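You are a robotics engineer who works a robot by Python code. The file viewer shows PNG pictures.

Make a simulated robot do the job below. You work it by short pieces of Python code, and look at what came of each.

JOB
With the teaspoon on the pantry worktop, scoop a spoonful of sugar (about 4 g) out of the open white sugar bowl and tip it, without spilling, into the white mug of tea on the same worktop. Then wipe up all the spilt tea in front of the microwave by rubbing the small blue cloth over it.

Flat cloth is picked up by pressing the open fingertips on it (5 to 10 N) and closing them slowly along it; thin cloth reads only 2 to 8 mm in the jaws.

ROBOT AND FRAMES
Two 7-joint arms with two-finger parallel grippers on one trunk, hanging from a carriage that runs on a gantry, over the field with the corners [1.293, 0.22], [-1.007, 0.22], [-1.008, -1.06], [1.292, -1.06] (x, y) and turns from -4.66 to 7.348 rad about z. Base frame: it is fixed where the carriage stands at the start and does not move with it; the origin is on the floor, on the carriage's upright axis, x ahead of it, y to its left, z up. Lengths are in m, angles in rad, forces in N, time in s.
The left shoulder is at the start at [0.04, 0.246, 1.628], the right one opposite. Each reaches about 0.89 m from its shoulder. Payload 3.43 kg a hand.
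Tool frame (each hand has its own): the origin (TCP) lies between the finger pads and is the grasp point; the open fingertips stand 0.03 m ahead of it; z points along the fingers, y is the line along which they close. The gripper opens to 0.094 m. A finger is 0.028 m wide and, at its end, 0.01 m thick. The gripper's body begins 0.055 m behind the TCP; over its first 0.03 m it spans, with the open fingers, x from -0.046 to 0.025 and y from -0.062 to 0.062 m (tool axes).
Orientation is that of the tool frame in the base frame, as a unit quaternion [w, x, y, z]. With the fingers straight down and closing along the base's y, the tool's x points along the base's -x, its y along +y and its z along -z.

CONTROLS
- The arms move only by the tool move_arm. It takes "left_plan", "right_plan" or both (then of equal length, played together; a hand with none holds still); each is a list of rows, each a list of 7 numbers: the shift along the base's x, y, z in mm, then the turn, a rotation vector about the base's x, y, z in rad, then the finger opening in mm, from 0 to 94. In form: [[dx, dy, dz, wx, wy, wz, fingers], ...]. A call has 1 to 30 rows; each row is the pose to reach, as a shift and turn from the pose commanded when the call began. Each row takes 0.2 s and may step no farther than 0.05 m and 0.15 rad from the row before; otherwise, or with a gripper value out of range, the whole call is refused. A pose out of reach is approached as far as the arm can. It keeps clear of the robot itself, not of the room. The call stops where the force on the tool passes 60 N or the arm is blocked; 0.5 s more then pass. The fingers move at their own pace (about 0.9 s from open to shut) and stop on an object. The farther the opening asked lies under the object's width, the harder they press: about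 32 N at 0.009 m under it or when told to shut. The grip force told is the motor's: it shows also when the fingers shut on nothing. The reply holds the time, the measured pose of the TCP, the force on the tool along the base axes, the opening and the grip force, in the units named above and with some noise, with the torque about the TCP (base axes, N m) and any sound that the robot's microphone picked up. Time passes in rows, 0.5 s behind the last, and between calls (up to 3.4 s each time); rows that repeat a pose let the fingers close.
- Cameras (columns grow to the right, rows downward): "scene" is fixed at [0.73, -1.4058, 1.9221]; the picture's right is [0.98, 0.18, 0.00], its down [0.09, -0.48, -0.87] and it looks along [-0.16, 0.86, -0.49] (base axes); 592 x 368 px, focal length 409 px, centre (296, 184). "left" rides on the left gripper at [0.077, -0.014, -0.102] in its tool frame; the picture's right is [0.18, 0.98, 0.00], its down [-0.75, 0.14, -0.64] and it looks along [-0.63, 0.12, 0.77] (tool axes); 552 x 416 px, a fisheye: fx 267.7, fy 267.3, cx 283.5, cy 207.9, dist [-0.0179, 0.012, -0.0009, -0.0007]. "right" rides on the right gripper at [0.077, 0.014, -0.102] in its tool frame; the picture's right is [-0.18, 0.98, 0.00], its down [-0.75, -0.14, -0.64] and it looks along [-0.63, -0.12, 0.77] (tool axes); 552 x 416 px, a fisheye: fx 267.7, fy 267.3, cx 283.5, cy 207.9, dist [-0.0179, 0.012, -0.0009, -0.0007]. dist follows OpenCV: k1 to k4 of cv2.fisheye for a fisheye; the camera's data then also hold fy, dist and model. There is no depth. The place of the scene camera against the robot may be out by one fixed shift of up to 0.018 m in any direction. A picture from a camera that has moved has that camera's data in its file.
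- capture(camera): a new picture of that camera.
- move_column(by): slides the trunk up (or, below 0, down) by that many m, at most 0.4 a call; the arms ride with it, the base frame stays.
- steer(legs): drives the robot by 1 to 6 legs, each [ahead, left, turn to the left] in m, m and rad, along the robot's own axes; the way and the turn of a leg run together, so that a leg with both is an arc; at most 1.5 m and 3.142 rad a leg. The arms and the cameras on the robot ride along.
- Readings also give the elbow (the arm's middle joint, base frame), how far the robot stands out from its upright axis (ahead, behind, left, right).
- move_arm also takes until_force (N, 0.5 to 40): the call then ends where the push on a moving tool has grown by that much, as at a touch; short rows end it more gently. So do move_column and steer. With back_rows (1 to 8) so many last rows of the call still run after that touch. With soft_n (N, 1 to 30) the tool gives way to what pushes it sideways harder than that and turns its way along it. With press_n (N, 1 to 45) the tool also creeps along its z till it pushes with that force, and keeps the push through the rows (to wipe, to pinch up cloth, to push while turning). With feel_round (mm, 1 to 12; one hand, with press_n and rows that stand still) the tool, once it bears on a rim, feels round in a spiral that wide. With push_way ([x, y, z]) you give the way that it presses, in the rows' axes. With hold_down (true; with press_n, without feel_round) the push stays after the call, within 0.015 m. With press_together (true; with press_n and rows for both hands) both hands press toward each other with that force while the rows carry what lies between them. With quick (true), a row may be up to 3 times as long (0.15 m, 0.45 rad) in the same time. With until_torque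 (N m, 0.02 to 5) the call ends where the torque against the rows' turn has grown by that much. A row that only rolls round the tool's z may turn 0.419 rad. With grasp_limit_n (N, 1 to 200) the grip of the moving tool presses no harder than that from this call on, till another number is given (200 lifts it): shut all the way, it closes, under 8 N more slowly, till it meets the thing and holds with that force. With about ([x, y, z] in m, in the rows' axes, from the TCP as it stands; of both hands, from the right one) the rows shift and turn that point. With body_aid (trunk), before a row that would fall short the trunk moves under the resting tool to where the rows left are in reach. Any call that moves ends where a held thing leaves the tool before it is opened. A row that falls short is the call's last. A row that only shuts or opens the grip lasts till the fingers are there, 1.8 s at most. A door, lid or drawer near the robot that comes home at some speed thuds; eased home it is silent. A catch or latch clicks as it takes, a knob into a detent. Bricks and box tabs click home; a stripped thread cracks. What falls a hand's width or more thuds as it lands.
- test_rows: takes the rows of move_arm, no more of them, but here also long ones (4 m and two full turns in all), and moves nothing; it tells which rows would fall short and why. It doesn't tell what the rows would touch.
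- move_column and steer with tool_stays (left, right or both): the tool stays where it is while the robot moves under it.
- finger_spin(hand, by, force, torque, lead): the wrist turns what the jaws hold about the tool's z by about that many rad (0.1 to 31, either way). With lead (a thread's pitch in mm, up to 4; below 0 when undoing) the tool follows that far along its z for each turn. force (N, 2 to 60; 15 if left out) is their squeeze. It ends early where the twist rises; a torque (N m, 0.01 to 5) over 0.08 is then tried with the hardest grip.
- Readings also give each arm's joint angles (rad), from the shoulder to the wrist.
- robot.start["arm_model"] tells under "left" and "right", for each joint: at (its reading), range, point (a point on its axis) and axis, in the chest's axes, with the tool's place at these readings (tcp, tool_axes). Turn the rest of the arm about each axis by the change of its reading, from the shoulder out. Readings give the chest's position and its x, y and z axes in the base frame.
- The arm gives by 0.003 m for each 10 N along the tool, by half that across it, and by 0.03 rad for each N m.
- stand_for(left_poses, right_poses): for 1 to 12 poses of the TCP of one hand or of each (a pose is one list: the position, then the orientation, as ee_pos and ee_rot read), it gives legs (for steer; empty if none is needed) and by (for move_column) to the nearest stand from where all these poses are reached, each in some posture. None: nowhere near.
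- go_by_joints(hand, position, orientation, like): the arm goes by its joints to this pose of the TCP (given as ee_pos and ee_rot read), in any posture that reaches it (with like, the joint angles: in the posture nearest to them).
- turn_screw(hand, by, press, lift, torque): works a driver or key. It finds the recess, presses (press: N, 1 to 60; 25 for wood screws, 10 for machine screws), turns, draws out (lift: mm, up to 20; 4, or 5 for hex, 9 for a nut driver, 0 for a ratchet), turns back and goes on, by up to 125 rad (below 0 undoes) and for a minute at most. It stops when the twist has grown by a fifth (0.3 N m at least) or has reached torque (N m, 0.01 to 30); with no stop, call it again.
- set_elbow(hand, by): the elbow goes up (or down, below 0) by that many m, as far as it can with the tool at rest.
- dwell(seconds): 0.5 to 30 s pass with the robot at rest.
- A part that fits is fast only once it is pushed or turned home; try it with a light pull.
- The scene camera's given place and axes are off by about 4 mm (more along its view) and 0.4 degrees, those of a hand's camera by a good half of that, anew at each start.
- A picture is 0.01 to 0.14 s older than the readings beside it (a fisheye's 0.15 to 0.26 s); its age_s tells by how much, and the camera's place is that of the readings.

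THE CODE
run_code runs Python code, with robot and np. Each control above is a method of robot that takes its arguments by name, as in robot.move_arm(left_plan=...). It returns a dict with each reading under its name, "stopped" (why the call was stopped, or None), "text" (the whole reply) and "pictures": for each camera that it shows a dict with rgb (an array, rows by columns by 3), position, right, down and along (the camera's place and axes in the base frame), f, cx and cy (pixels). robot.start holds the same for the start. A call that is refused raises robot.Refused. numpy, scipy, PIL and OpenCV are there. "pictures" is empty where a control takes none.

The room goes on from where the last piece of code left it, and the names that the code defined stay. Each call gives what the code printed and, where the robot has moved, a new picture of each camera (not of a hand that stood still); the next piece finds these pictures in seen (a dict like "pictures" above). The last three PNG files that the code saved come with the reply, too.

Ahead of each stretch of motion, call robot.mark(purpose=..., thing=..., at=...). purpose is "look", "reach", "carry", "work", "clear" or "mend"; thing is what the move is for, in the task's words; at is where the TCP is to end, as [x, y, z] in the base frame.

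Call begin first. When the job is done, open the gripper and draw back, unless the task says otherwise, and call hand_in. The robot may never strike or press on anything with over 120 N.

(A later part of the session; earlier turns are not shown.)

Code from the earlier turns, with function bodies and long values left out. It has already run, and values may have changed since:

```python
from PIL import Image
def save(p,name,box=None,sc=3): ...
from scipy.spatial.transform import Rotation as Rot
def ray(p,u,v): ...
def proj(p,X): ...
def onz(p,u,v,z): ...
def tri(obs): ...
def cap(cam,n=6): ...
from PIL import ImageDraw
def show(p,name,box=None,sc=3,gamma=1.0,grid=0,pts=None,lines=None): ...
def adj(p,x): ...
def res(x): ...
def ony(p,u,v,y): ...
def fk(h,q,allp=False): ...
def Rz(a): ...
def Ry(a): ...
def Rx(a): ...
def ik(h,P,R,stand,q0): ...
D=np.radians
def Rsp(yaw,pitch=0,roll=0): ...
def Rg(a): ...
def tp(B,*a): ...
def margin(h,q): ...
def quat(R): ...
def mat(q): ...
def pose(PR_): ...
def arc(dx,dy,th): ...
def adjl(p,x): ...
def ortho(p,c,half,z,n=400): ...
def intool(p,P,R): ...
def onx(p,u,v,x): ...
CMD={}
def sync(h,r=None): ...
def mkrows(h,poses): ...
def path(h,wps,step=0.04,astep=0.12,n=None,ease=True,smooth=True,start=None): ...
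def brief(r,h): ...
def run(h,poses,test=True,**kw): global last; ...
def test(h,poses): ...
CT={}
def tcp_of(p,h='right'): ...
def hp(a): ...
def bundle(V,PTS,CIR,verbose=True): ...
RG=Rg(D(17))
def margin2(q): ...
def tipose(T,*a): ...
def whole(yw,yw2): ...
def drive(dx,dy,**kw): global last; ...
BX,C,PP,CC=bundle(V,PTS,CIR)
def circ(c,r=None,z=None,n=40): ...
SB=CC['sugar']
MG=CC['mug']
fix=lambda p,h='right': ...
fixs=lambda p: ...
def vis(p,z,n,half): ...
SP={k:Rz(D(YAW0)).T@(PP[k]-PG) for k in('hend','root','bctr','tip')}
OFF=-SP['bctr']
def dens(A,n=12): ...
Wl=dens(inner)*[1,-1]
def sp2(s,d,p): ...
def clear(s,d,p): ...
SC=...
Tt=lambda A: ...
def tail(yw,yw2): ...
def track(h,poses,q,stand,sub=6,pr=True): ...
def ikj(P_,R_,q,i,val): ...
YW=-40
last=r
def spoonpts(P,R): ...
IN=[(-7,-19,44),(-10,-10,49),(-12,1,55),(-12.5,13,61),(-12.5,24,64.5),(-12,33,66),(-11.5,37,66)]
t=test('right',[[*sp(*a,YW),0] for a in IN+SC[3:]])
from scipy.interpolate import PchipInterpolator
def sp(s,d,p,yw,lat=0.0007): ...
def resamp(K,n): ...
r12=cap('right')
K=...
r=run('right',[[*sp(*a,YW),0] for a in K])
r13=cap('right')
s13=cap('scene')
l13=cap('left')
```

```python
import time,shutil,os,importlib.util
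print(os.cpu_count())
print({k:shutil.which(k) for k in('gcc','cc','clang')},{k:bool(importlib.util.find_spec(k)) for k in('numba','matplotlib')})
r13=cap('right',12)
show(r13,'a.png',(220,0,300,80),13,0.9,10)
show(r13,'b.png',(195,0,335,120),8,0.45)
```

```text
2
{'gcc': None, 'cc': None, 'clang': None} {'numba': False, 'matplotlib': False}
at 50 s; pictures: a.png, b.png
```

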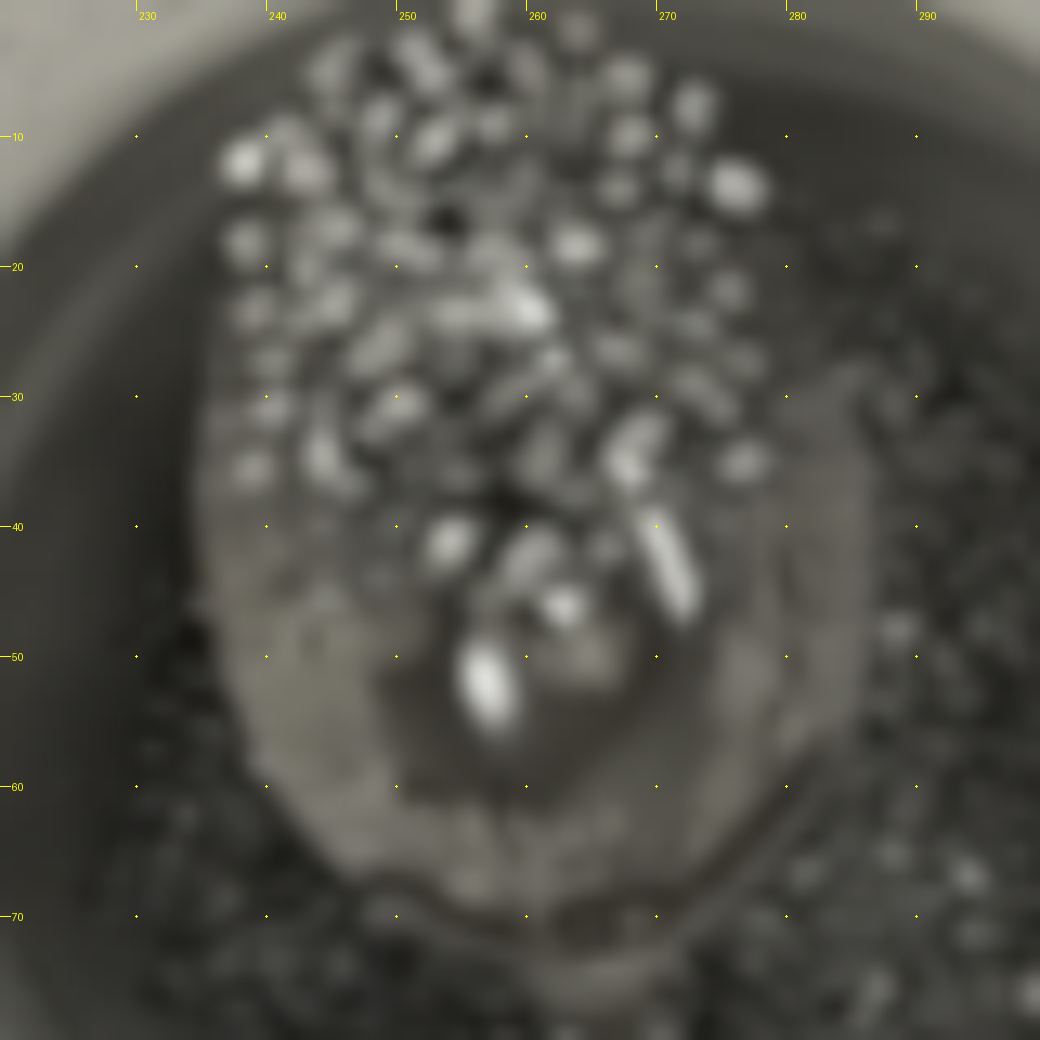

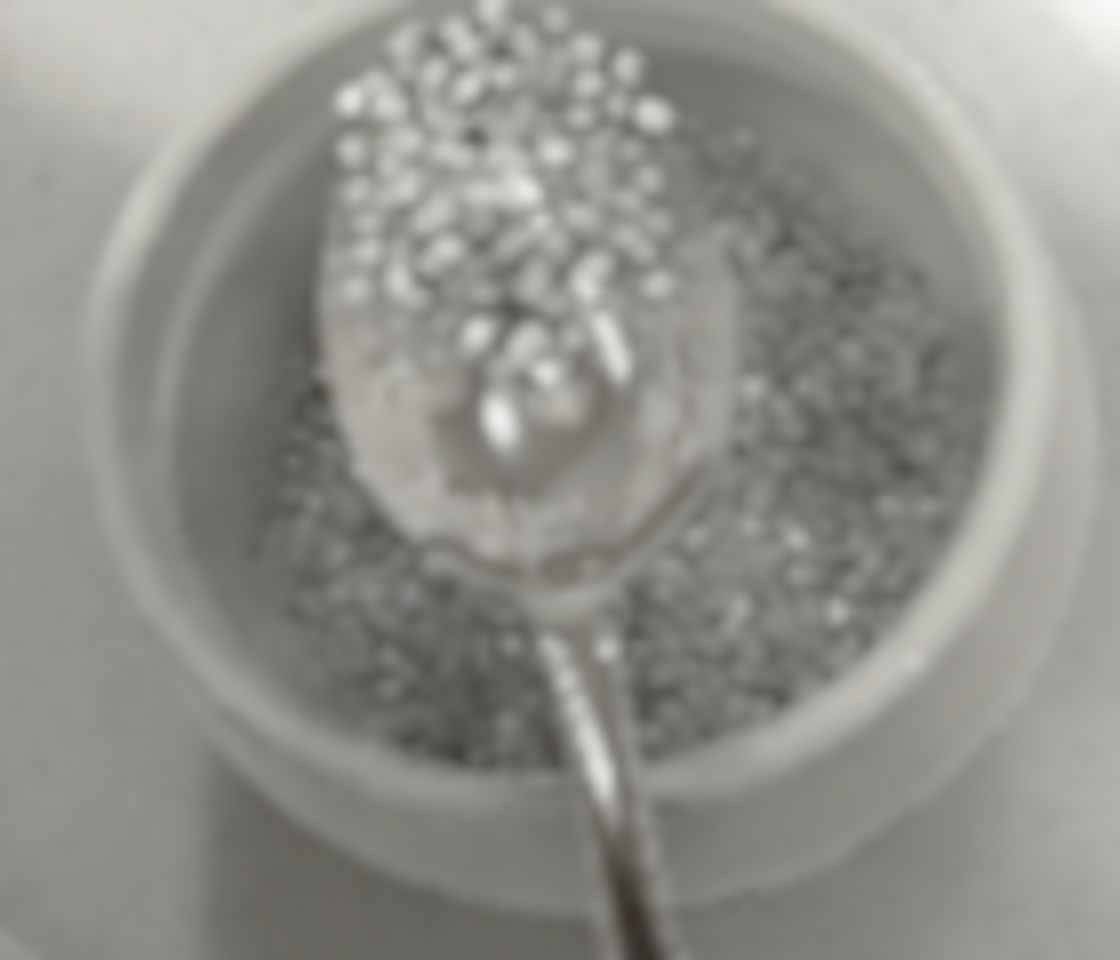

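```python
src='''
import numpy as np
from scipy.spatial import cKDTree
from scipy.ndimage import map_coordinates as mc
from scipy.interpolate import interp1d
DG=2.3;DEP=7.6;L=46.5
# spoon frame: origin tip, x forward, z up, rim plane z=0
def outline(t):
    c=np.cos(t);return -L/2+L/2*c, 13.9*np.sin(t)*(1-0.14*c)
tt,rr=np.meshgrid(np.linspace(0,2*np.pi,500),np.linspace(0,0.98,110))
ox,oy=outline(tt);SURF=np.stack([-26+(ox+26)*rr,oy*rr,-DEP*(1-rr**2.3)-0.3],-1).reshape(-1,3)
G0=np.array([-52,-19,-13.]);GS=0.5
gx=np.stack(np.meshgrid(*[np.arange(a,b,GS) for a,b in zip(G0,(5,19,5))],indexing='ij'),-1)
dd,ii=cKDTree(SURF).query(gx.reshape(-1,3),distance_upper_bound=4);ok=np.isfinite(dd)
VEC=np.where(ok[:,None],gx.reshape(-1,3)-SURF[np.minimum(ii,len(SURF)-1)],[0,0,9.]).reshape(gx.shape)
VEC=[np.ascontiguousarray(VEC[...,k]) for k in range(3)];DD=np.minimum(dd,4).reshape(gx.shape[:3])
prof=np.array([(0,60.5),(20,60.5),(27,58),(33,52),(36.3,46),(39,40),(40.4,34),(40.4,28),(39.7,22),(38.5,16),(36.6,10),(34.6,4),(34.2,0)])*[1,-1]
PW=np.concatenate([np.linspace(a,b,200) for a,b in zip(prof,prof[1:])])
bg=np.stack(np.meshgrid(np.arange(0,60,.5),np.arange(-66,60,.5),indexing='ij'),-1)
bd,bi=cKDTree(PW).query(bg.reshape(-1,2));b2=bg.reshape(-1,2)
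ins=((b2[:,1]>-60.5)&(b2[:,0]<np.interp(b2[:,1],prof[1:,1],prof[1:,0])))|(b2[:,1]>0)
BS=(bd*np.where(ins,1,-1)).reshape(bg.shape[:2]);BGr,BGz=np.gradient(BS,.5)
def RY(p):
    c,s=np.cos(np.radians(p+5)),np.sin(np.radians(p+5));return np.array([[c,0,s],[0,1,0],[-s,0,c]])
def RZ(p):
    c,s=np.cos(np.radians(p)),np.sin(np.radians(p));return np.array([[c,-s,0],[s,c,0],[0,0,1]])
K=3e6;CN=500.;DT=2.5e-4
def dot(a,b): return a[0]*b[0]+a[1]*b[1]+a[2]*b[2]
def contact(n,ov,vr,xi,mu):
    vn=dot(vr,n);fn=np.maximum(K*ov-CN*vn,0);vt=vr-vn*n
    xi=xi-dot(xi,n)*n+vt*DT;ft=-0.6*K*xi-0.4*CN*vt;m=np.sqrt(dot(ft,ft))+1e-9
    s=np.minimum(1,mu*fn/m);return fn*n+ft*s,xi*s
class Sim:
    def __init__(s,n=4700,mu=0.4,muw=0.5):
        g=np.random.default_rng(0);a=DG*1.12
        P=np.stack(np.meshgrid(np.arange(-42,42,a),np.arange(-42,42,a),np.arange(-59,0,a)),-1).reshape(-1,3)
        P=P[mc(BS,[np.hypot(P[:,0],P[:,1])*2,(P[:,2]+66)*2],order=1)>1.6];P=P[np.argsort(P[:,2]+0.15*np.hypot(P[:,0],P[:,1]))[:n]]
        s.x=(P+g.uniform(-.1,.1,P.shape)).T.copy();s.v=g.normal(0,60,s.x.shape);s.r=DG/2*g.uniform(.9,1.1,n);s.mu=mu;s.muw=muw;s.n=n
        s.key=np.array([-1]);s.xi=np.zeros((3,1));s.xw=np.zeros((3,n));s.xs=np.zeros((3,n));s.nb()
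    def nb(s):
        p=cKDTree(s.x.T).query_pairs(DG*1.1+.5,output_type='ndarray')
        p=p[np.linalg.norm(s.x.T[p[:,0]]-s.x.T[p[:,1]],axis=1)<s.r[p[:,0]]+s.r[p[:,1]]+.5]
        k=np.sort(p[:,0]*s.n+p[:,1]);j=np.minimum(np.searchsorted(s.key,k),len(s.key)-1)
        s.xi=s.xi[:,j]*(s.key[j]==k);s.key=k;s.i=k//s.n;s.j=k%s.n;s.rs=s.r[s.i]+s.r[s.j];s.x0=s.x.copy()
        s.w=np.nonzero(mc(BS,[np.hypot(s.x[0],s.x[1])*2,(s.x[2]+66)*2],order=1,cval=9)<s.r+.4)[0]
    def step(s,a=None,b=None):
        x,v=s.x,s.v;d=x.take(s.i,1)-x.take(s.j,1);l=np.sqrt(dot(d,d));c=np.nonzero(l<s.rs)[0];i=s.i[c];j=s.j[c];l=l[c]
        f,xi=contact(d.take(c,1)/l,s.rs[c]-l,v.take(i,1)-v.take(j,1),s.xi.take(c,1),s.mu);s.xi[:]=0;s.xi[:,c]=xi
        F=np.stack([np.bincount(i,f[k],s.n)-np.bincount(j,f[k],s.n) for k in range(3)]).astype(float);F[2]-=9810
        w=s.w;r=np.hypot(x[0,w],x[1,w])+1e-9;co=[r*2,(x[2,w]+66)*2];ov=s.r[w]-mc(BS,co,order=1);m=ov>0;w=w[m];r=r[m];co=[co[0][m],co[1][m]]
        gr=mc(BGr,co,order=1);n=np.stack([gr*x[0,w]/r,gr*x[1,w]/r,mc(BGz,co,order=1)]);n/=np.sqrt(dot(n,n))+1e-9
        f,xi=contact(n,np.minimum(ov[m],2),v[:,w],s.xw[:,w],s.muw);s.xw[:]=0;s.xw[:,w]=xi;F[:,w]+=f
        if a is not None:
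            R=RY(a[2]);T=np.array([[a[0]],[0],[-a[1]]]);q=R.T@(x-T)
            w=np.nonzero((q[0]>-50)&(q[0]<3)&(abs(q[1])<17)&(q[2]>-11)&(q[2]<3))[0];co=(q[:,w]-G0[:,None])/GS
            ov=s.r[w]+.6-mc(DD,co,order=1);m=ov>0;w=w[m];co=co[:,m]
            n=R@np.stack([mc(VEC[k],co,order=1) for k in range(3)]);n/=np.sqrt(dot(n,n))+1e-9
            vs=(RY(b[2])@q[:,w]+np.array([[b[0]],[0],[-b[1]]])-x[:,w])/DT
            f,xi=contact(n,ov[m],v[:,w]-vs,s.xs[:,w],s.muw);s.xs[:]=0;s.xs[:,w]=xi;F[:,w]+=f
        v+=F*DT;x+=v*DT;e=x-s.x0
        if np.partition(dot(e,e),-3)[-3]>.35**2: s.nb()
    def play(s,rows,dt=0.2):
        rows=np.array(rows,float);t=np.arange(len(rows))*dt;A=interp1d(t,rows,axis=0)(np.arange(0,t[-1],DT).clip(0,t[-1]))
        for a,b in zip(A,A[1:]): s.step(a,b)
        s.a=rows[-1]
    def load(s):
        q=RY(s.a[2]).T@(s.x-np.array([[s.a[0]],[0],[-s.a[1]]]));return q[:,s.x[2]>-s.a[1]-12].T
'''
open('grains.py','w').write(src)
t0=time.time();GM={};exec(src,GM);print(time.time()-t0)
sim=GM['Sim']();t0=time.time()
for k in range(1600): sim.step()
rr_=np.hypot(*sim.x[:2])
print(time.time()-t0,[np.percentile(sim.x[2][(rr_>a)&(rr_<a+8)],98).round(1) for a in(0,10,20,30)],np.abs(sim.v).mean())
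m=(rr_<18)&(sim.x[2]>-57.5)&(sim.x[2]<-48.5);VG=np.pi*18**2*9/m.sum();print('mm3 per grain',VG)
```

```text
1.0443041324615479
1.3386735916137695 [np.float64(-42.8), np.float64(-43.6), np.float64(-43.0), np.float64(-42.9)] 0.37487172249559075
mm3 per grain 11.422548850209273
at 50 s; pictures: none, as the robot has not moved
```

```python
import copy
K1=[(-11.5,37,66)]+[tuple(a) for a in resamp([(-11.5,37,66),(-10.5,45,66),(-5.5,54,65),(3,56.5,59.3),(12,56.5,54.2)],9)]+list(K)
ctr=adjl(CT['right'],BX[6:12])
def render(q,sc=5):
    X=(RG.T@(SP['tip'][:,None]+Ry(D(5))@q.T/1000)).T;uv=proj(ctr,X) if len(q) else []
    im=Image.new('RGB',(80*sc,84*sc),(60,60,60));d=ImageDraw.Draw(im)
    ox,oy=GM['outline'](np.linspace(0,2*np.pi,50));O=proj(ctr,(RG.T@(SP['tip'][:,None]+Ry(D(5))@np.stack([ox,oy,0*ox])/1000)).T)
    d.polygon([((u-220)*sc,(v+4)*sc) for u,v in O],fill=(110,100,90))
    for k in np.argsort(q[:,2]):
        u,v=uv[k];g=int(np.clip(190+q[k,2]*10,0,255));d.ellipse([(u-222)*sc,(v+2)*sc,(u-218)*sc,(v+6)*sc],fill=(g,g,g),outline=(40,40,40))
    d.text((5,5),'%d  %.2f g'%(len(q),len(q)*GPG),fill='yellow');return im
GPG=VG*0.85e-3
def side(s,sc=4):
    im=Image.new('RGB',(400,420),(30,30,30));d=ImageDraw.Draw(im);T_=lambda A:[(200+sc*x,150-sc*y) for x,y in A]
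    d.line(T_(Wl));d.line(T_(Wl*[-1,1]));d.line(T_(sp2(*s.a)),fill='cyan')
    for x,y,z in s.x.T[abs(s.x[1])<4]: d.ellipse([200+sc*x-4,150-sc*z-4,200+sc*x+4,150-sc*z+4],outline='white')
    return im
def sheet(ims,name,nc=4):
    im=Image.new('RGB',(400*nc,420*((len(ims)+nc-1)//nc)))
    for k,a in enumerate(ims): im.paste(a,(400*(k%nc),420*(k//nc)))
    im.save(name)
SIMS={};ims=[];t0=time.time()
for mu,muw in ((0.3,0.35),(0.55,0.5)):
    s=GM['Sim'](4100,mu,muw)
    for k in range(1400): s.step()
    s.play(K1);SIMS[mu]=s;q=s.load();print(mu,len(q),len(q)*GPG,time.time()-t0);ims+=[render(q),side(s)]
sheet(ims,'a.png')
```

```text
0.3 276 2.6797299602590954 25.832996129989624
0.55 437 4.242905770410235 49.22290778160095
at 50 s; pictures: a.png
```

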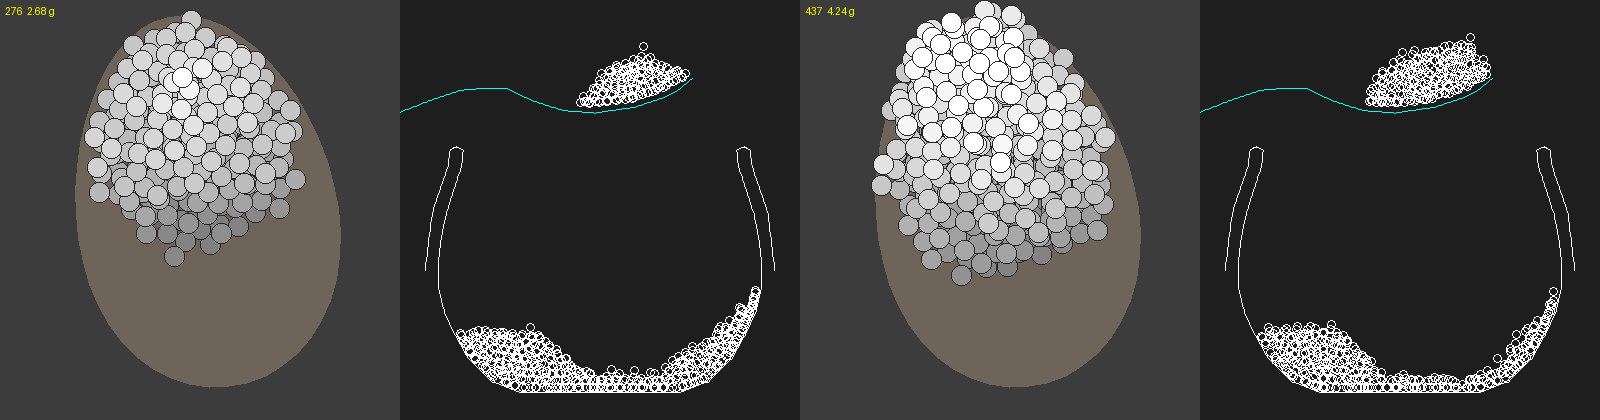

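```python
def sp_world(q,P,R): return (P[:,None]+R@RG.T@(SP['tip'][:,None]+Ry(D(5))@np.asarray(q,float).T/1000)).T
ox,oy=GM['outline'](np.linspace(0,2*np.pi,50));OUT=np.stack([ox,oy,0*ox],1)
P_,R_=tcp_of(r13)
l13=cap('left',16);s13=cap('scene',16)
ln=[circ(SB),sp_world(OUT,P_,R_),sp_world([(0,0,0),(-12,0,8),(-28,0,-6)],P_,R_)]
show(fix(l13,'left'),'a.png',(2,155,42,195),20,0.8,lines=ln);A=Image.open('a.png').copy()
show(fix(l13,'left'),'a.png',(2,155,42,195),20,0.8);B=Image.open('a.png').copy()
from PIL import ImageOps
im=Image.new('RGB',(1600,800));im.paste(A,(0,0));im.paste(ImageOps.autocontrast(B,1),(800,0));im.save('a.png')
show(fixs(s13),'b.png',(221,170,243,192),36,0.8,lines=ln);A=Image.open('b.png').copy()
show(fixs(s13),'b.png',(221,170,243,192),36,0.8);B=Image.open('b.png').copy()
im=Image.new('RGB',(1600,800));im.paste(A,(0,0));im.paste(ImageOps.autocontrast(B,1),(800,0));im.save('b.png')
```

```text
at 50 s; pictures: a.png, b.png
```

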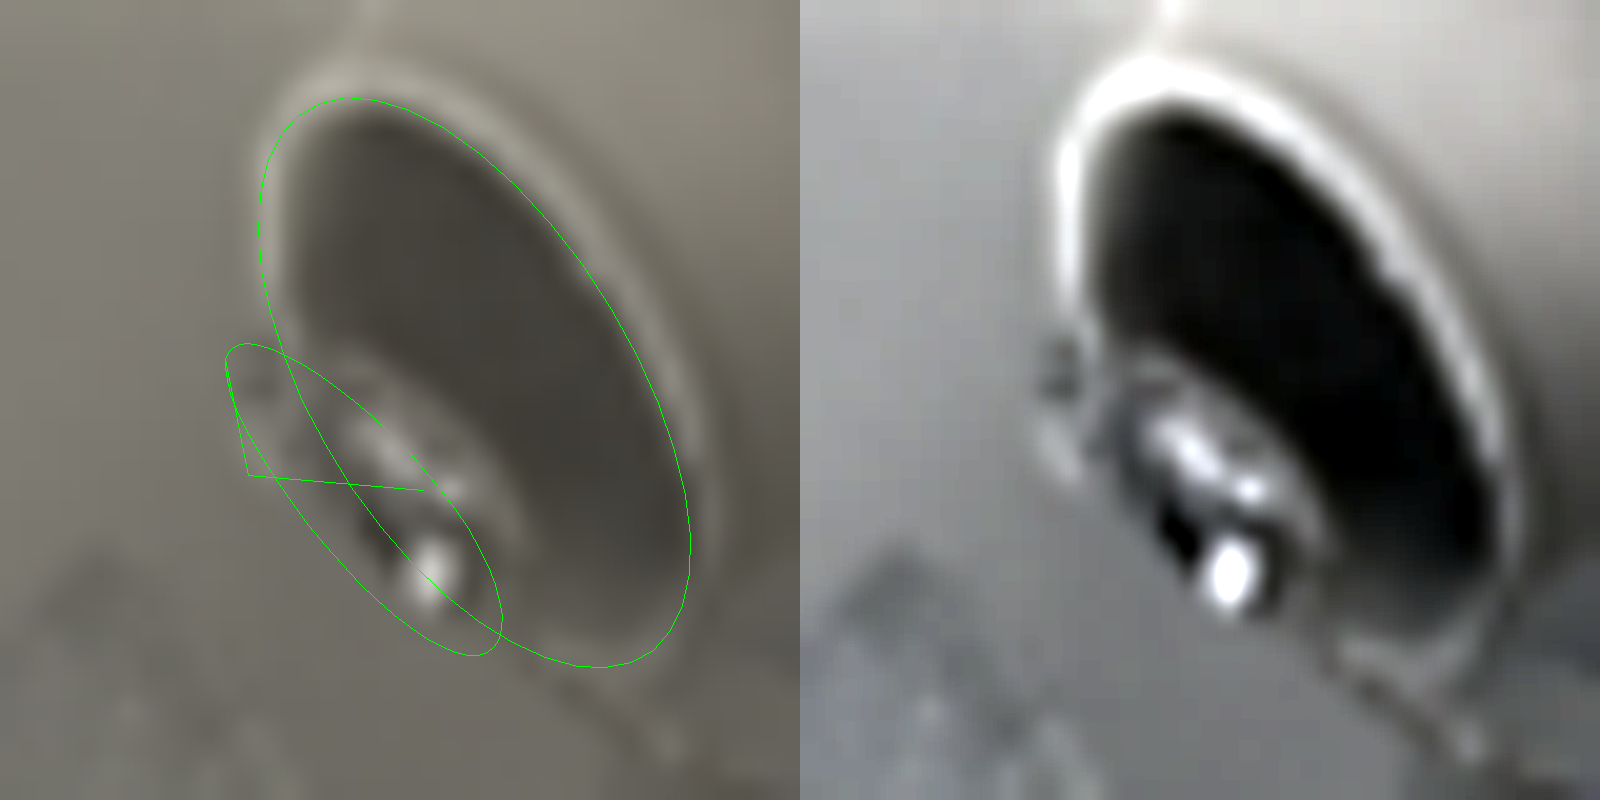

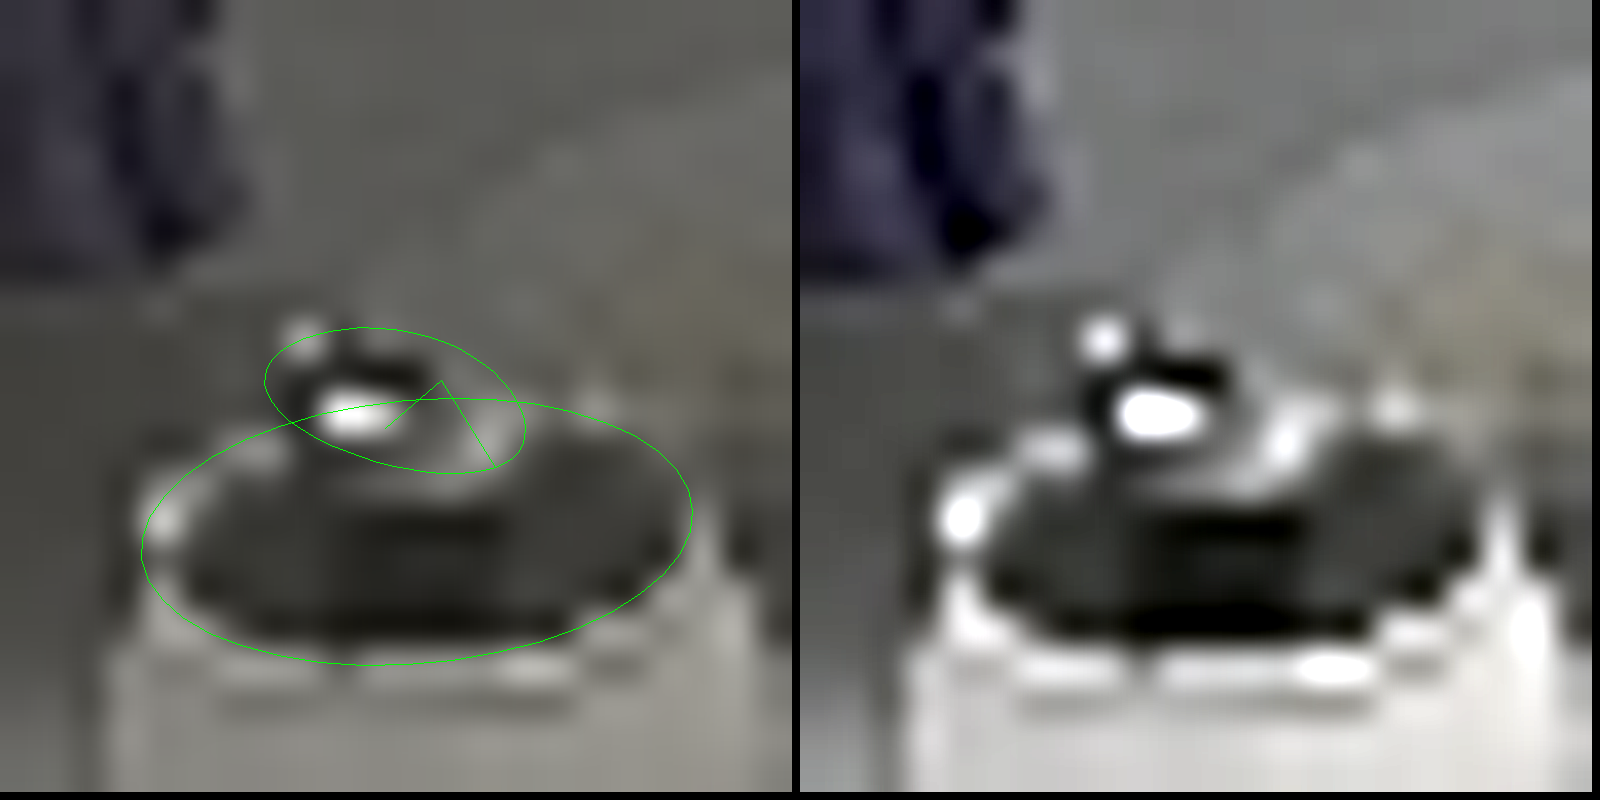

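```python
def crop(p,sc=5):
    a=np.clip(np.asarray(p['rgb'],float)/255,0,1)**0.7*255
    return Image.fromarray(a.astype(np.uint8)).crop((220,-4,300,80)).resize((400,420),Image.BICUBIC)
ims=[crop(r12),crop(r13)];t0=time.time();BED={}
for n,mu,muw in ((3700,0.2,0.4),(3200,0.3,0.45),(2900,0.55,0.5)):
    s=GM['Sim'](n,mu,muw)
    for k in range(1400): s.step()
    BED[mu]=copy.deepcopy(s);lv=np.percentile(s.x[2],97)
    s.play(K1[:10],0.15)
    q=(GM['RY'](s.a[2]).T@(s.x-np.array([[s.a[0]],[0],[-s.a[1]]]))).T
    q=q[(q[:,0]<0)&(abs(q[:,1])<12)&(q[:,2]>-6.5)];ims.append(render(q))
    s.play(K1[9:]);SIMS[mu]=s;q=s.load();print(n,lv,mu,len(q),len(q)*GPG,time.time()-t0);ims+=[render(q)]
sheet(ims,'a.png')
sheet([side(SIMS[m]) for m in(0.2,0.3,0.55)],'b.png',3)
```

```text
3700 -46.8378645145814 0.2 167 1.6214308092872063 19.928537607192993
3200 -47.75033256674324 0.3 184 1.7864866401727302 37.593849420547485
2900 -47.557057645142905 0.55 258 2.5049649628508934 52.18845844268799
at 50 s; pictures: a.png, b.png
```

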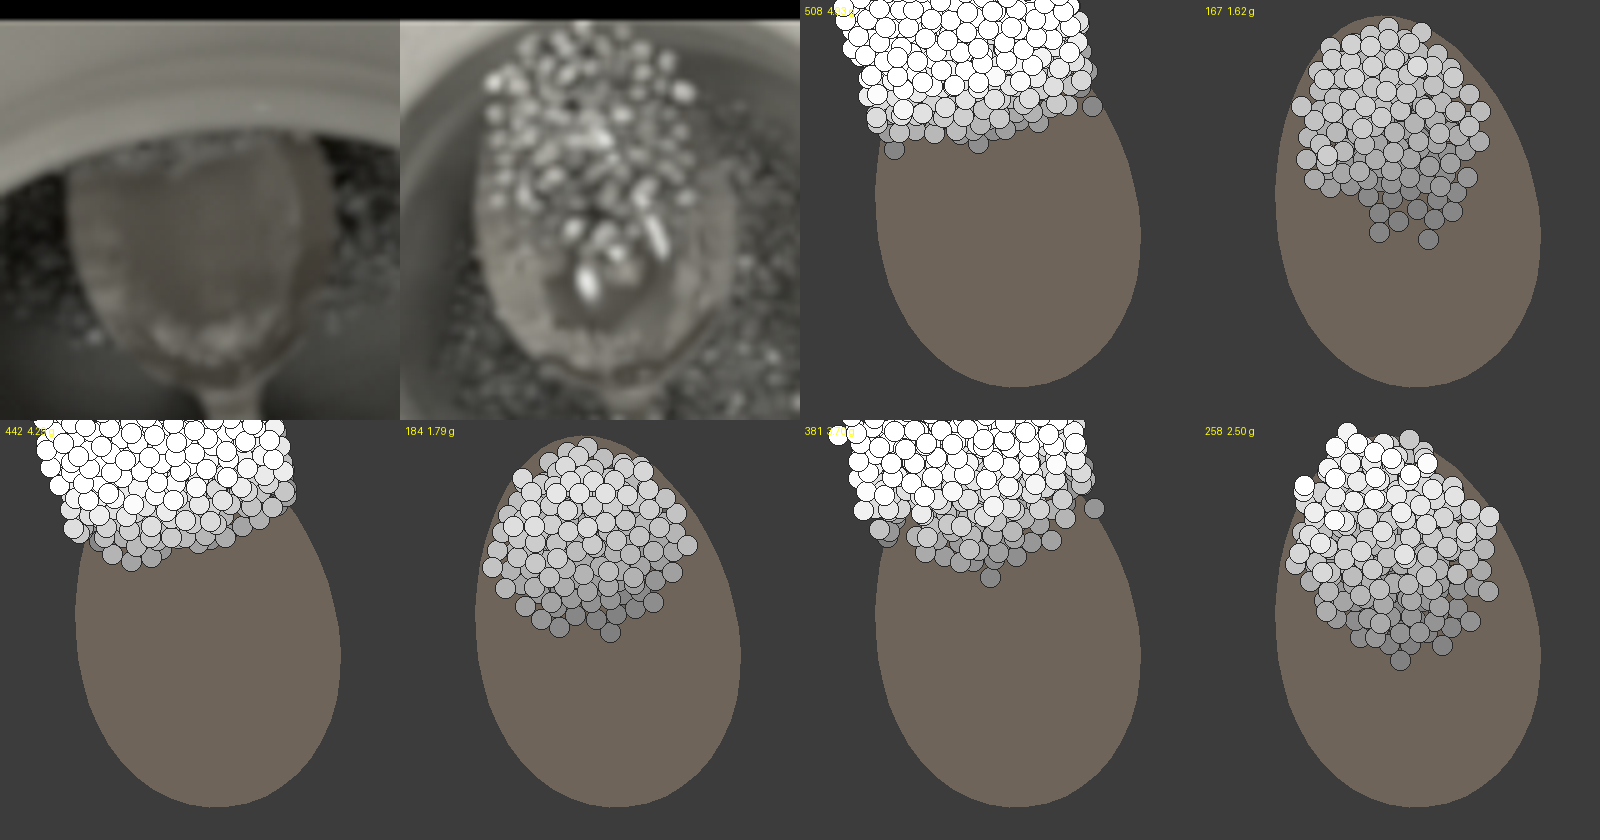

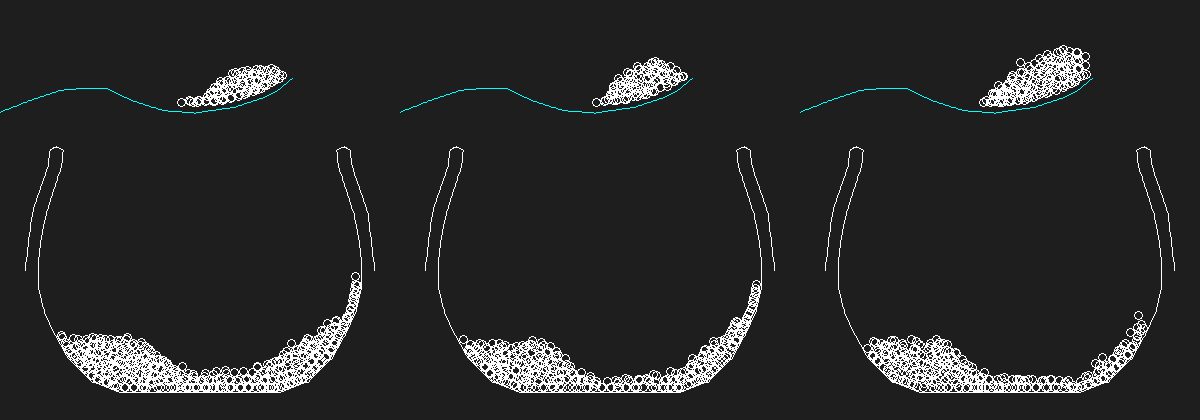

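```python
DOWN=[(23,-18,-5),(20,-6,8),(14,6,22),(6,17,37),(-3,26,52),(-11,36,66)]
K2=[(-11,36,66),(-12,45,67.5),(-9,53,67),(-4,58,64.5),(3,59,60),(10,59,56),(16,59,52.8),(21,58.6,50),(25,57,47.6),(28.7,54.5,44.7),(32,51.5,41.8),(35,46.8,38),(38,38.5,31.8),(39.2,28.5,24.8),(37,17,17),(32,7,10),(26,-3,3.5),(23.5,-10,-1),(23,-18,-5)]
def second(s0_,K_,dyaw=0,keep=True):
    s=copy.deepcopy(s0_);on=s.x[2]>0
    s.x[:,~on]=GM['RZ'](-dyaw)@s.x[:,~on];s.xi=GM['RZ'](-dyaw)@s.xi;s.xw=GM['RZ'](-dyaw)@s.xw
    if not keep:
        s.x=s.x[:,~on].copy();s.v=s.v[:,~on].copy();s.r=s.r[~on];s.n=len(s.r);s.xw=s.xw[:,~on].copy();s.xs=s.xs[:,~on].copy();s.key=np.array([-1]);s.xi=np.zeros((3,1))
    s.nb();s.play((DOWN[:-1] if keep else [])+K_,0.17);return s
t0=time.time();ims=[]
for mu in (0.2,0.55):
    for dy in (0,70):
        s=second(SIMS[mu],K2,dy,True);q=s.load();print(mu,dy,len(q)*GPG,time.time()-t0);ims.append(render(q))
sheet(ims,'a.png')
```

```text
0.2 0 2.1748533010798456 20.445093631744385
0.2 70 1.9612516375809321 41.98136019706726
0.55 0 3.0778057876888885 59.32688665390015
0.55 70 3.631228279481528 77.12272644042969
at 50 s; pictures: a.png
```

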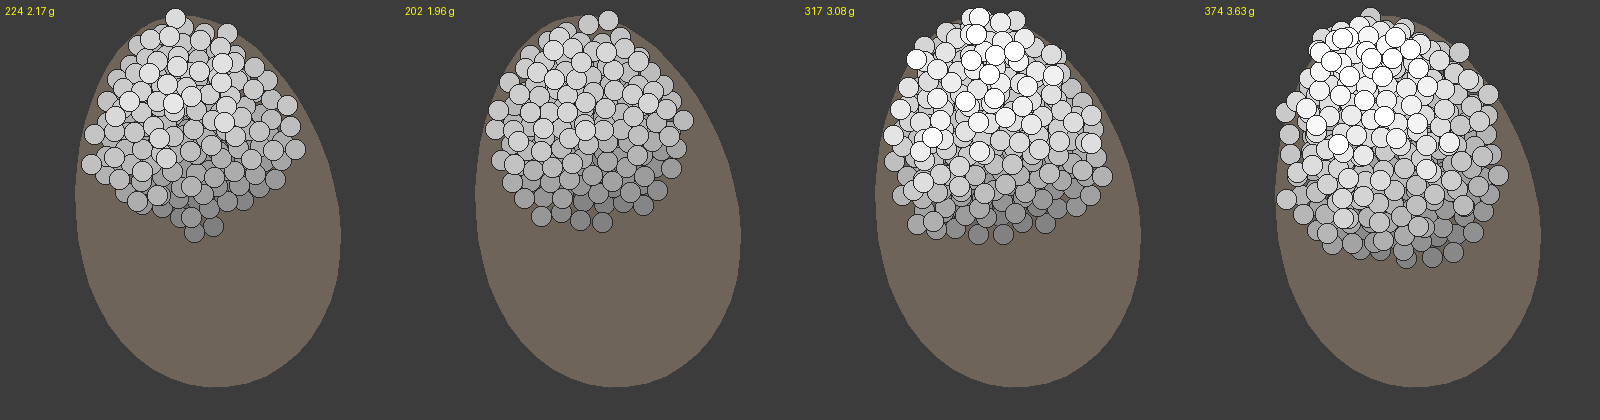

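```python
t0=time.time();ims=[]
for mu in (0.2,0.55):
    for dy in (0,45,80):
        s=second(SIMS[mu],K2,dy,False);q=s.load();print(mu,dy,len(q)*GPG,time.time()-t0);ims.append(render(q))
sheet(ims,'a.png',3)
```

```text
0.2 0 1.640849142332562 16.15377712249756
0.2 45 1.7379408075593408 32.25615191459656
0.2 80 1.6214308092872063 47.71378231048584
0.55 0 1.310737480561514 58.961995124816895
0.55 45 2.1457258015118117 70.43705797195435
0.55 80 2.1942716341252013 81.51045680046082
at 50 s; pictures: a.png
```

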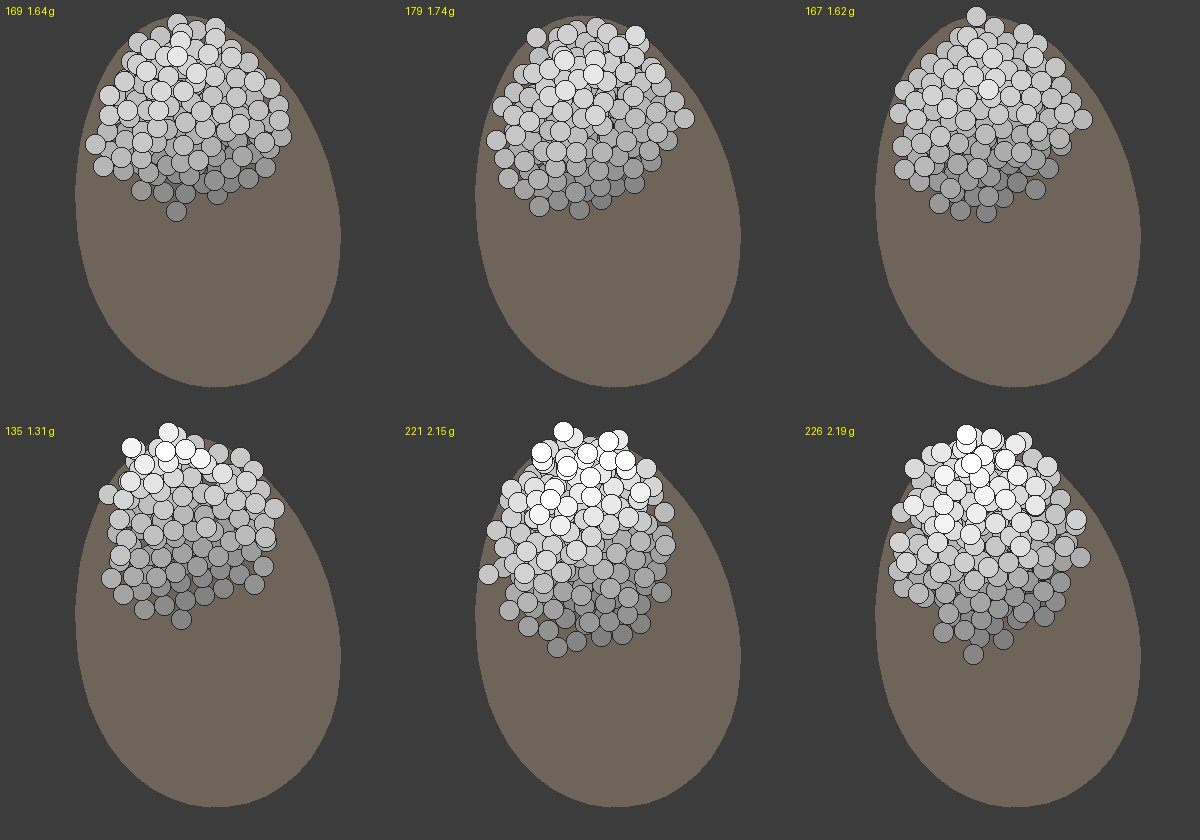

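```python
stand=(*last['chest position'],np.arctan2(last['chest axes'][0][1],last['chest axes'][0][0]));q0=np.array(last['right_joint angles'])
def tipped(B,yw,p0,dirn,ang):
    R=Rot.from_rotvec(np.array([-np.sin(D(dirn)),np.cos(D(dirn)),0])*D(ang)).as_matrix()@Rsp(yw,p0)
    return np.array(B)+R@OFF,R@RG
for y1,y2 in ((20,80),(80,80),(50,65)):
    print('---',y1,y2)
    qs=track('right',[tp([SB[0],SB[1],1.015],0,-15),tp([SB[0],SB[1],1.02],y1,-18),tp([-0.03,0.15,1.04],(y1+y2)/2,-12),tp([MG[0],MG[1],1.025],y2,-5)],q0,stand)
    for dirn in (y2-90,y2-60):
        print('tip toward',dirn)
        track('right',[tipped([MG[0],MG[1],1.02],y2,-5,dirn,a) for a in(25,50,75,100)],qs[-1],stand,sub=4)
```

```text
--- 20 80
[ 0.36  0.21 -0.77  1.14 -0.63 -1.63 -0.28] sv 0.101 elbow [ 0.146 -0.034  1.321]
[ 0.36  0.37 -1.04  1.34 -0.7  -1.58 -0.29] sv 0.082 elbow [ 0.193 -0.041  1.329]
[ 0.36  0.32 -1.33  1.61 -0.82 -1.62 -0.33] sv 0.065 elbow [ 0.174 -0.049  1.32 ]
[ 0.46  0.06 -1.64  1.49 -0.89 -1.46 -0.44] sv 0.064 elbow [ 0.085 -0.024  1.322]
tip toward -10
[ 0.96  0.01 -2.42  1.7  -0.11 -1.13 -0.18] sv 0.057 elbow [0.076 0.09  1.413]
[ 1.   -0.4  -3.19  1.56  0.91 -1.19 -0.07] sv 0.054 elbow [-0.038  0.071  1.434]
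[ 0.57 -0.45 -3.81  0.96  1.64 -1.37 -0.18] sv 0.058 elbow [-0.033 -0.028  1.35 ]
[ 0.17 -0.13 -3.95 -0.05  1.07 -1.38  0.63] sv 0.029 elbow [ 0.075 -0.136  1.29 ]
tip toward 20
[ 0.77  0.27 -1.98  1.77 -0.41 -0.97 -0.41] sv 0.053 elbow [0.158 0.053 1.38 ]
[ 0.83  0.48 -2.13  1.8   0.06 -0.45 -0.57] sv 0.085 elbow [0.226 0.05  1.405]
[ 0.74  0.57 -2.11  1.62  0.28  0.16 -0.55] sv 0.105 elbow [0.255 0.019 1.395]
[ 0.51  0.5  -1.96  1.23  0.48  0.79 -0.34] sv 0.077 elbow [ 0.234 -0.029  1.35 ]
--- 80 80
[ 0.36  0.21 -0.77  1.14 -0.63 -1.63 -0.28] sv 0.101 elbow [ 0.146 -0.034  1.321]
[ 1.17  0.55 -2.67  1.76  0.14 -1.08 -0.64] sv 0.051 elbow [0.258 0.092 1.486]
[ 0.78  0.52 -2.    1.85 -0.41 -1.34 -0.64] sv 0.042 elbow [0.237 0.037 1.399]
[ 0.42  0.11 -1.64  1.55 -0.54 -1.49 -0.78] sv 0.074 elbow [ 0.103 -0.036  1.316]
tip toward -10
[ 0.86  0.11 -2.33  1.7   0.06 -1.14 -0.47] sv 0.056 elbow [0.107 0.071 1.391]
[ 0.93 -0.17 -2.98  1.54  1.02 -1.01 -0.44] sv 0.062 elbow [0.03  0.074 1.404]
[ 0.62 -0.16 -3.18  1.03  1.51 -0.79 -0.42] sv 0.082 elbow [ 0.042 -0.005  1.337]
[ 0.14 -0.09 -3.91 -0.14  1.04 -1.33  0.66] sv 0.027 elbow [ 0.089 -0.147  1.289]
tip toward 20
[ 0.57  0.36 -1.77  1.77 -0.34 -1.02 -0.71] sv 0.051 elbow [0.184 0.001 1.348]
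[ 0.59  0.57 -1.81  1.8  -0.1  -0.45 -0.77] sv 0.085 elbow [ 0.251 -0.007  1.373]
[ 0.52  0.64 -1.77  1.63  0.01  0.18 -0.73] sv 0.106 elbow [ 0.274 -0.03   1.373]
[ 0.39  0.54 -1.67  1.26  0.12  0.83 -0.6 ] sv 0.087 elbow [ 0.245 -0.057  1.343]
--- 50 65
[ 0.36  0.21 -0.77  1.14 -0.63 -1.63 -0.28] sv 0.101 elbow [ 0.146 -0.034  1.321]
[ 0.67  0.63 -1.71  1.62 -0.58 -1.33 -0.31] sv 0.049 elbow [0.269 0.008 1.395]
[ 0.43  0.39 -1.46  1.68 -0.75 -1.56 -0.4 ] sv 0.057 elbow [ 0.196 -0.033  1.333]
[ 0.36 -0.01 -1.51  1.39 -0.72 -1.57 -0.48] sv 0.085 elbow [ 0.06  -0.053  1.312]
tip toward -25
[ 0.79  0.02 -2.2   1.6  -0.24 -1.28 -0.08] sv 0.066 elbow [0.076 0.054 1.375]
[ 0.98 -0.38 -2.96  1.54  0.45 -1.36  0.29] sv 0.072 elbow [-0.037  0.067  1.429]
[ 0.7  -0.64 -3.61  1.23  0.71 -1.68  0.66] sv 0.088 elbow [-0.096 -0.017  1.396]
[ 0.35 -0.5  -3.92  0.64  0.6  -1.84  0.94] sv 0.052 elbow [-0.045 -0.091  1.33 ]
tip toward 5
[ 0.64  0.23 -1.85  1.7  -0.4  -1.13 -0.3 ] sv 0.053 elbow [0.142 0.023 1.353]
[ 0.82  0.36 -2.23  1.79  0.3  -0.67 -0.43] sv 0.069 elbow [0.192 0.055 1.393]
[ 0.73  0.46 -2.3   1.63  0.65 -0.1  -0.43] sv 0.106 elbow [0.224 0.023 1.379]
[ 0.48  0.41 -2.18  1.21  0.95  0.48 -0.16] sv 0.07 elbow [ 0.207 -0.038  1.335]
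at 50 s; pictures: none, as the robot has not moved
```

```python
def spath(keys,n,ease=True):
    # keys: (x,y,z,yaw,pitch) of the spoon's bowl centre
    Kk=np.array(keys,float);d=np.diff(Kk,axis=0);t=np.r_[0,np.cumsum(np.sqrt((d[:,:3]**2).sum(1)+(D(d[:,3:])**2).sum(1)*0.15**2))]
    w=np.ones(n)
    if ease: w[:3]=[.2,.5,.8];w[-3:]=[.8,.5,.2]
    A=PchipInterpolator(t,Kk)(np.minimum(np.cumsum(w)/w.sum(),1)*t[-1])
    return [[*tp(a[:3],a[3],a[4]),0] for a in A]
def bctr(): P_,R_,_=CMD['right'];return P_-R_@RG.T@OFF
B0=bctr();u80=np.array([np.cos(D(80)),np.sin(D(80)),0]);e20=np.array([np.cos(D(20)),np.sin(D(20)),0])
BM=np.array([MG[0],MG[1],1.024])-0.005*u80-0.004*e20
p1=spath([(*B0,YW,-5),(SB[0]-0.003,SB[1]+0.001,1.008,-15,-14),(SB[0]-0.005,SB[1]-0.002,1.018,15,-22)],11)
p2=spath([(SB[0]-0.005,SB[1]-0.002,1.018,15,-22),(-0.04,0.145,1.04,50,-13),(*BM,80,-6)],18)
def tiprows():
    return [[*tipped(BM+[0,0,-0.019*min(1,a/75)],80,-6,20,a),0] for a in (3,9,16,24,32,40,48,56,64,72,80,88,96,103,107)]
t=test('right',p1[1::3]+p2[1::2]+tiprows())
if 'every row' in t['text']:
    robot.mark(purpose='carry',thing='spoonful of sugar to the mug of tea',at=[float(v) for v in p2[-1][0]])
    r=run('right',p1)
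    r14=cap('right',10);s14=cap('scene');l14=cap('left')
    sheet([crop(r13),crop(r14)],'a.png',2);Image.open('a.png').resize((1600,840),Image.BICUBIC).save('a.png')
```

```text
every row is in reach
t 52.3 stop: None | {'ee_pos': [0.0372, 0.1848, 1.0107], 'ee_rot': [-0.042, 0.935, 0.122, 0.331], 'force': [0.3, 1.0, -0.6], 'moment': [-0.02, 0.06, 0.03], 'finger_gap': 0.0071, 'finger_force': 32.0, 'joint angles': [0.394, 0.288, -1.061, 1.21, -0.653, -1.634, -0.251], 'elbow': [0.1683, -0.0314, 1.3269]} chest [-0.1467, -0.2179, 1.6277]
err mm [-0.9378 -1.0393  1.8432] rad [-0.0023 -0.0001 -0.0031]
["right joints allow a turn about the tool's z of: [5.411, -4.189]"]
at 52 s; pictures: scene, right, a.png
```

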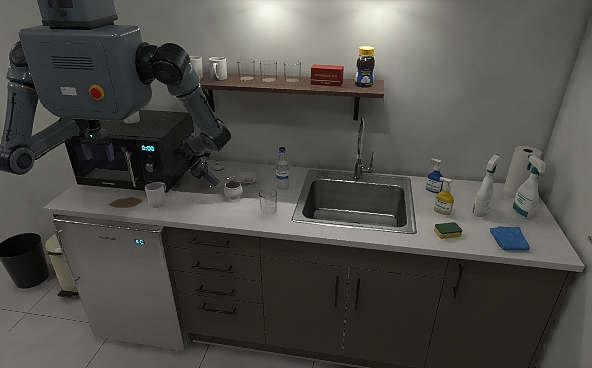

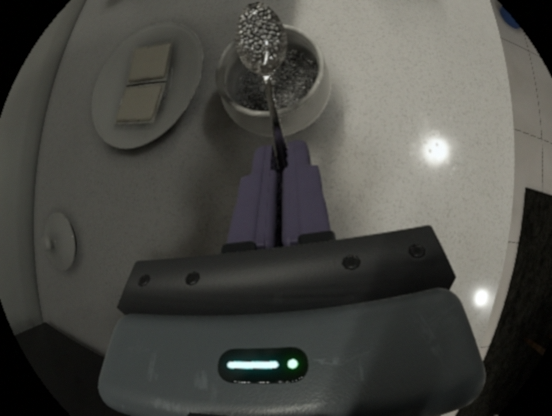

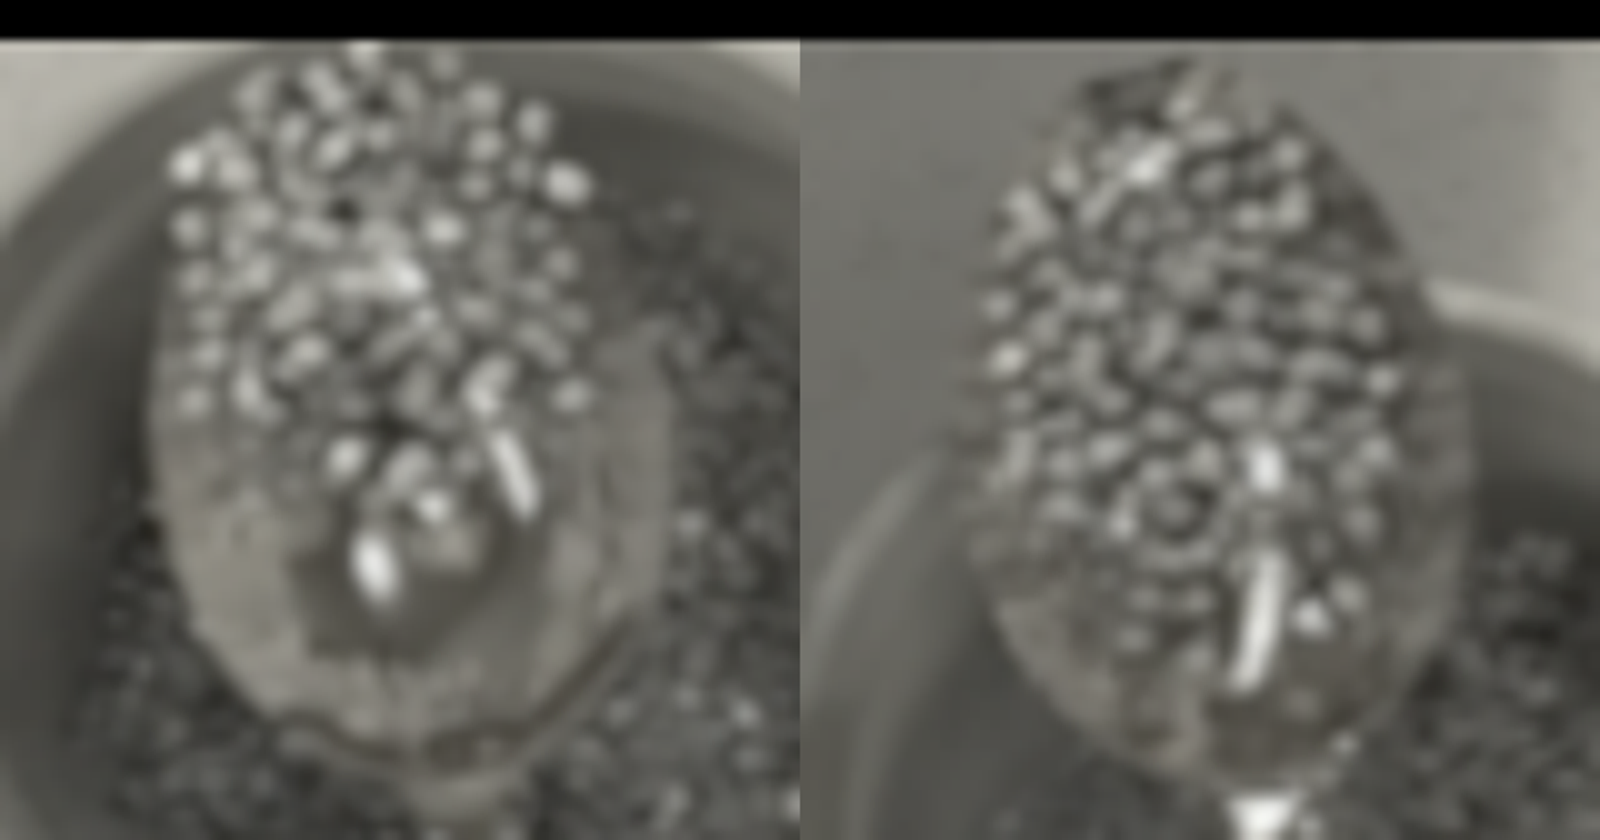

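```python
t=test('right',p2+tiprows()[2::2])
if 'every row' in t['text']:
    r=run('right',p2)
    r15=cap('right',10);s15=cap('scene');l15=cap('left',10)
    show(fix(r15),'a.png',(180,0,350,130),7,0.7,10,lines=[circ(MG)])
    show(fix(l15,'left'),'b.png',(90,80,200,190),9,0.7,10,lines=[circ(MG),sp_world(OUT,*tcp_of(r15))])
```

```text
every row is in reach
t 56.4 stop: None | {'ee_pos': [-0.2272, -0.0061, 1.0388], 'ee_rot': [-0.129, 0.751, 0.629, 0.151], 'force': [-0.1, 0.4, -0.3], 'moment': [0.01, -0.05, 0.03], 'finger_gap': 0.0071, 'finger_force': 32.0, 'joint angles': [0.471, 0.037, -1.676, 1.473, -0.871, -1.461, -0.421], 'elbow': [0.0764, -0.0246, 1.329]} chest [-0.1467, -0.218, 1.6277]
err mm [-0.154   1.0601 -0.3842] rad [-0.0007  0.004  -0.001 ]
["right joints allow a turn about the tool's z of: [5.934, -3.665]"]
at 56 s; pictures: scene, right, a.png, b.png
```

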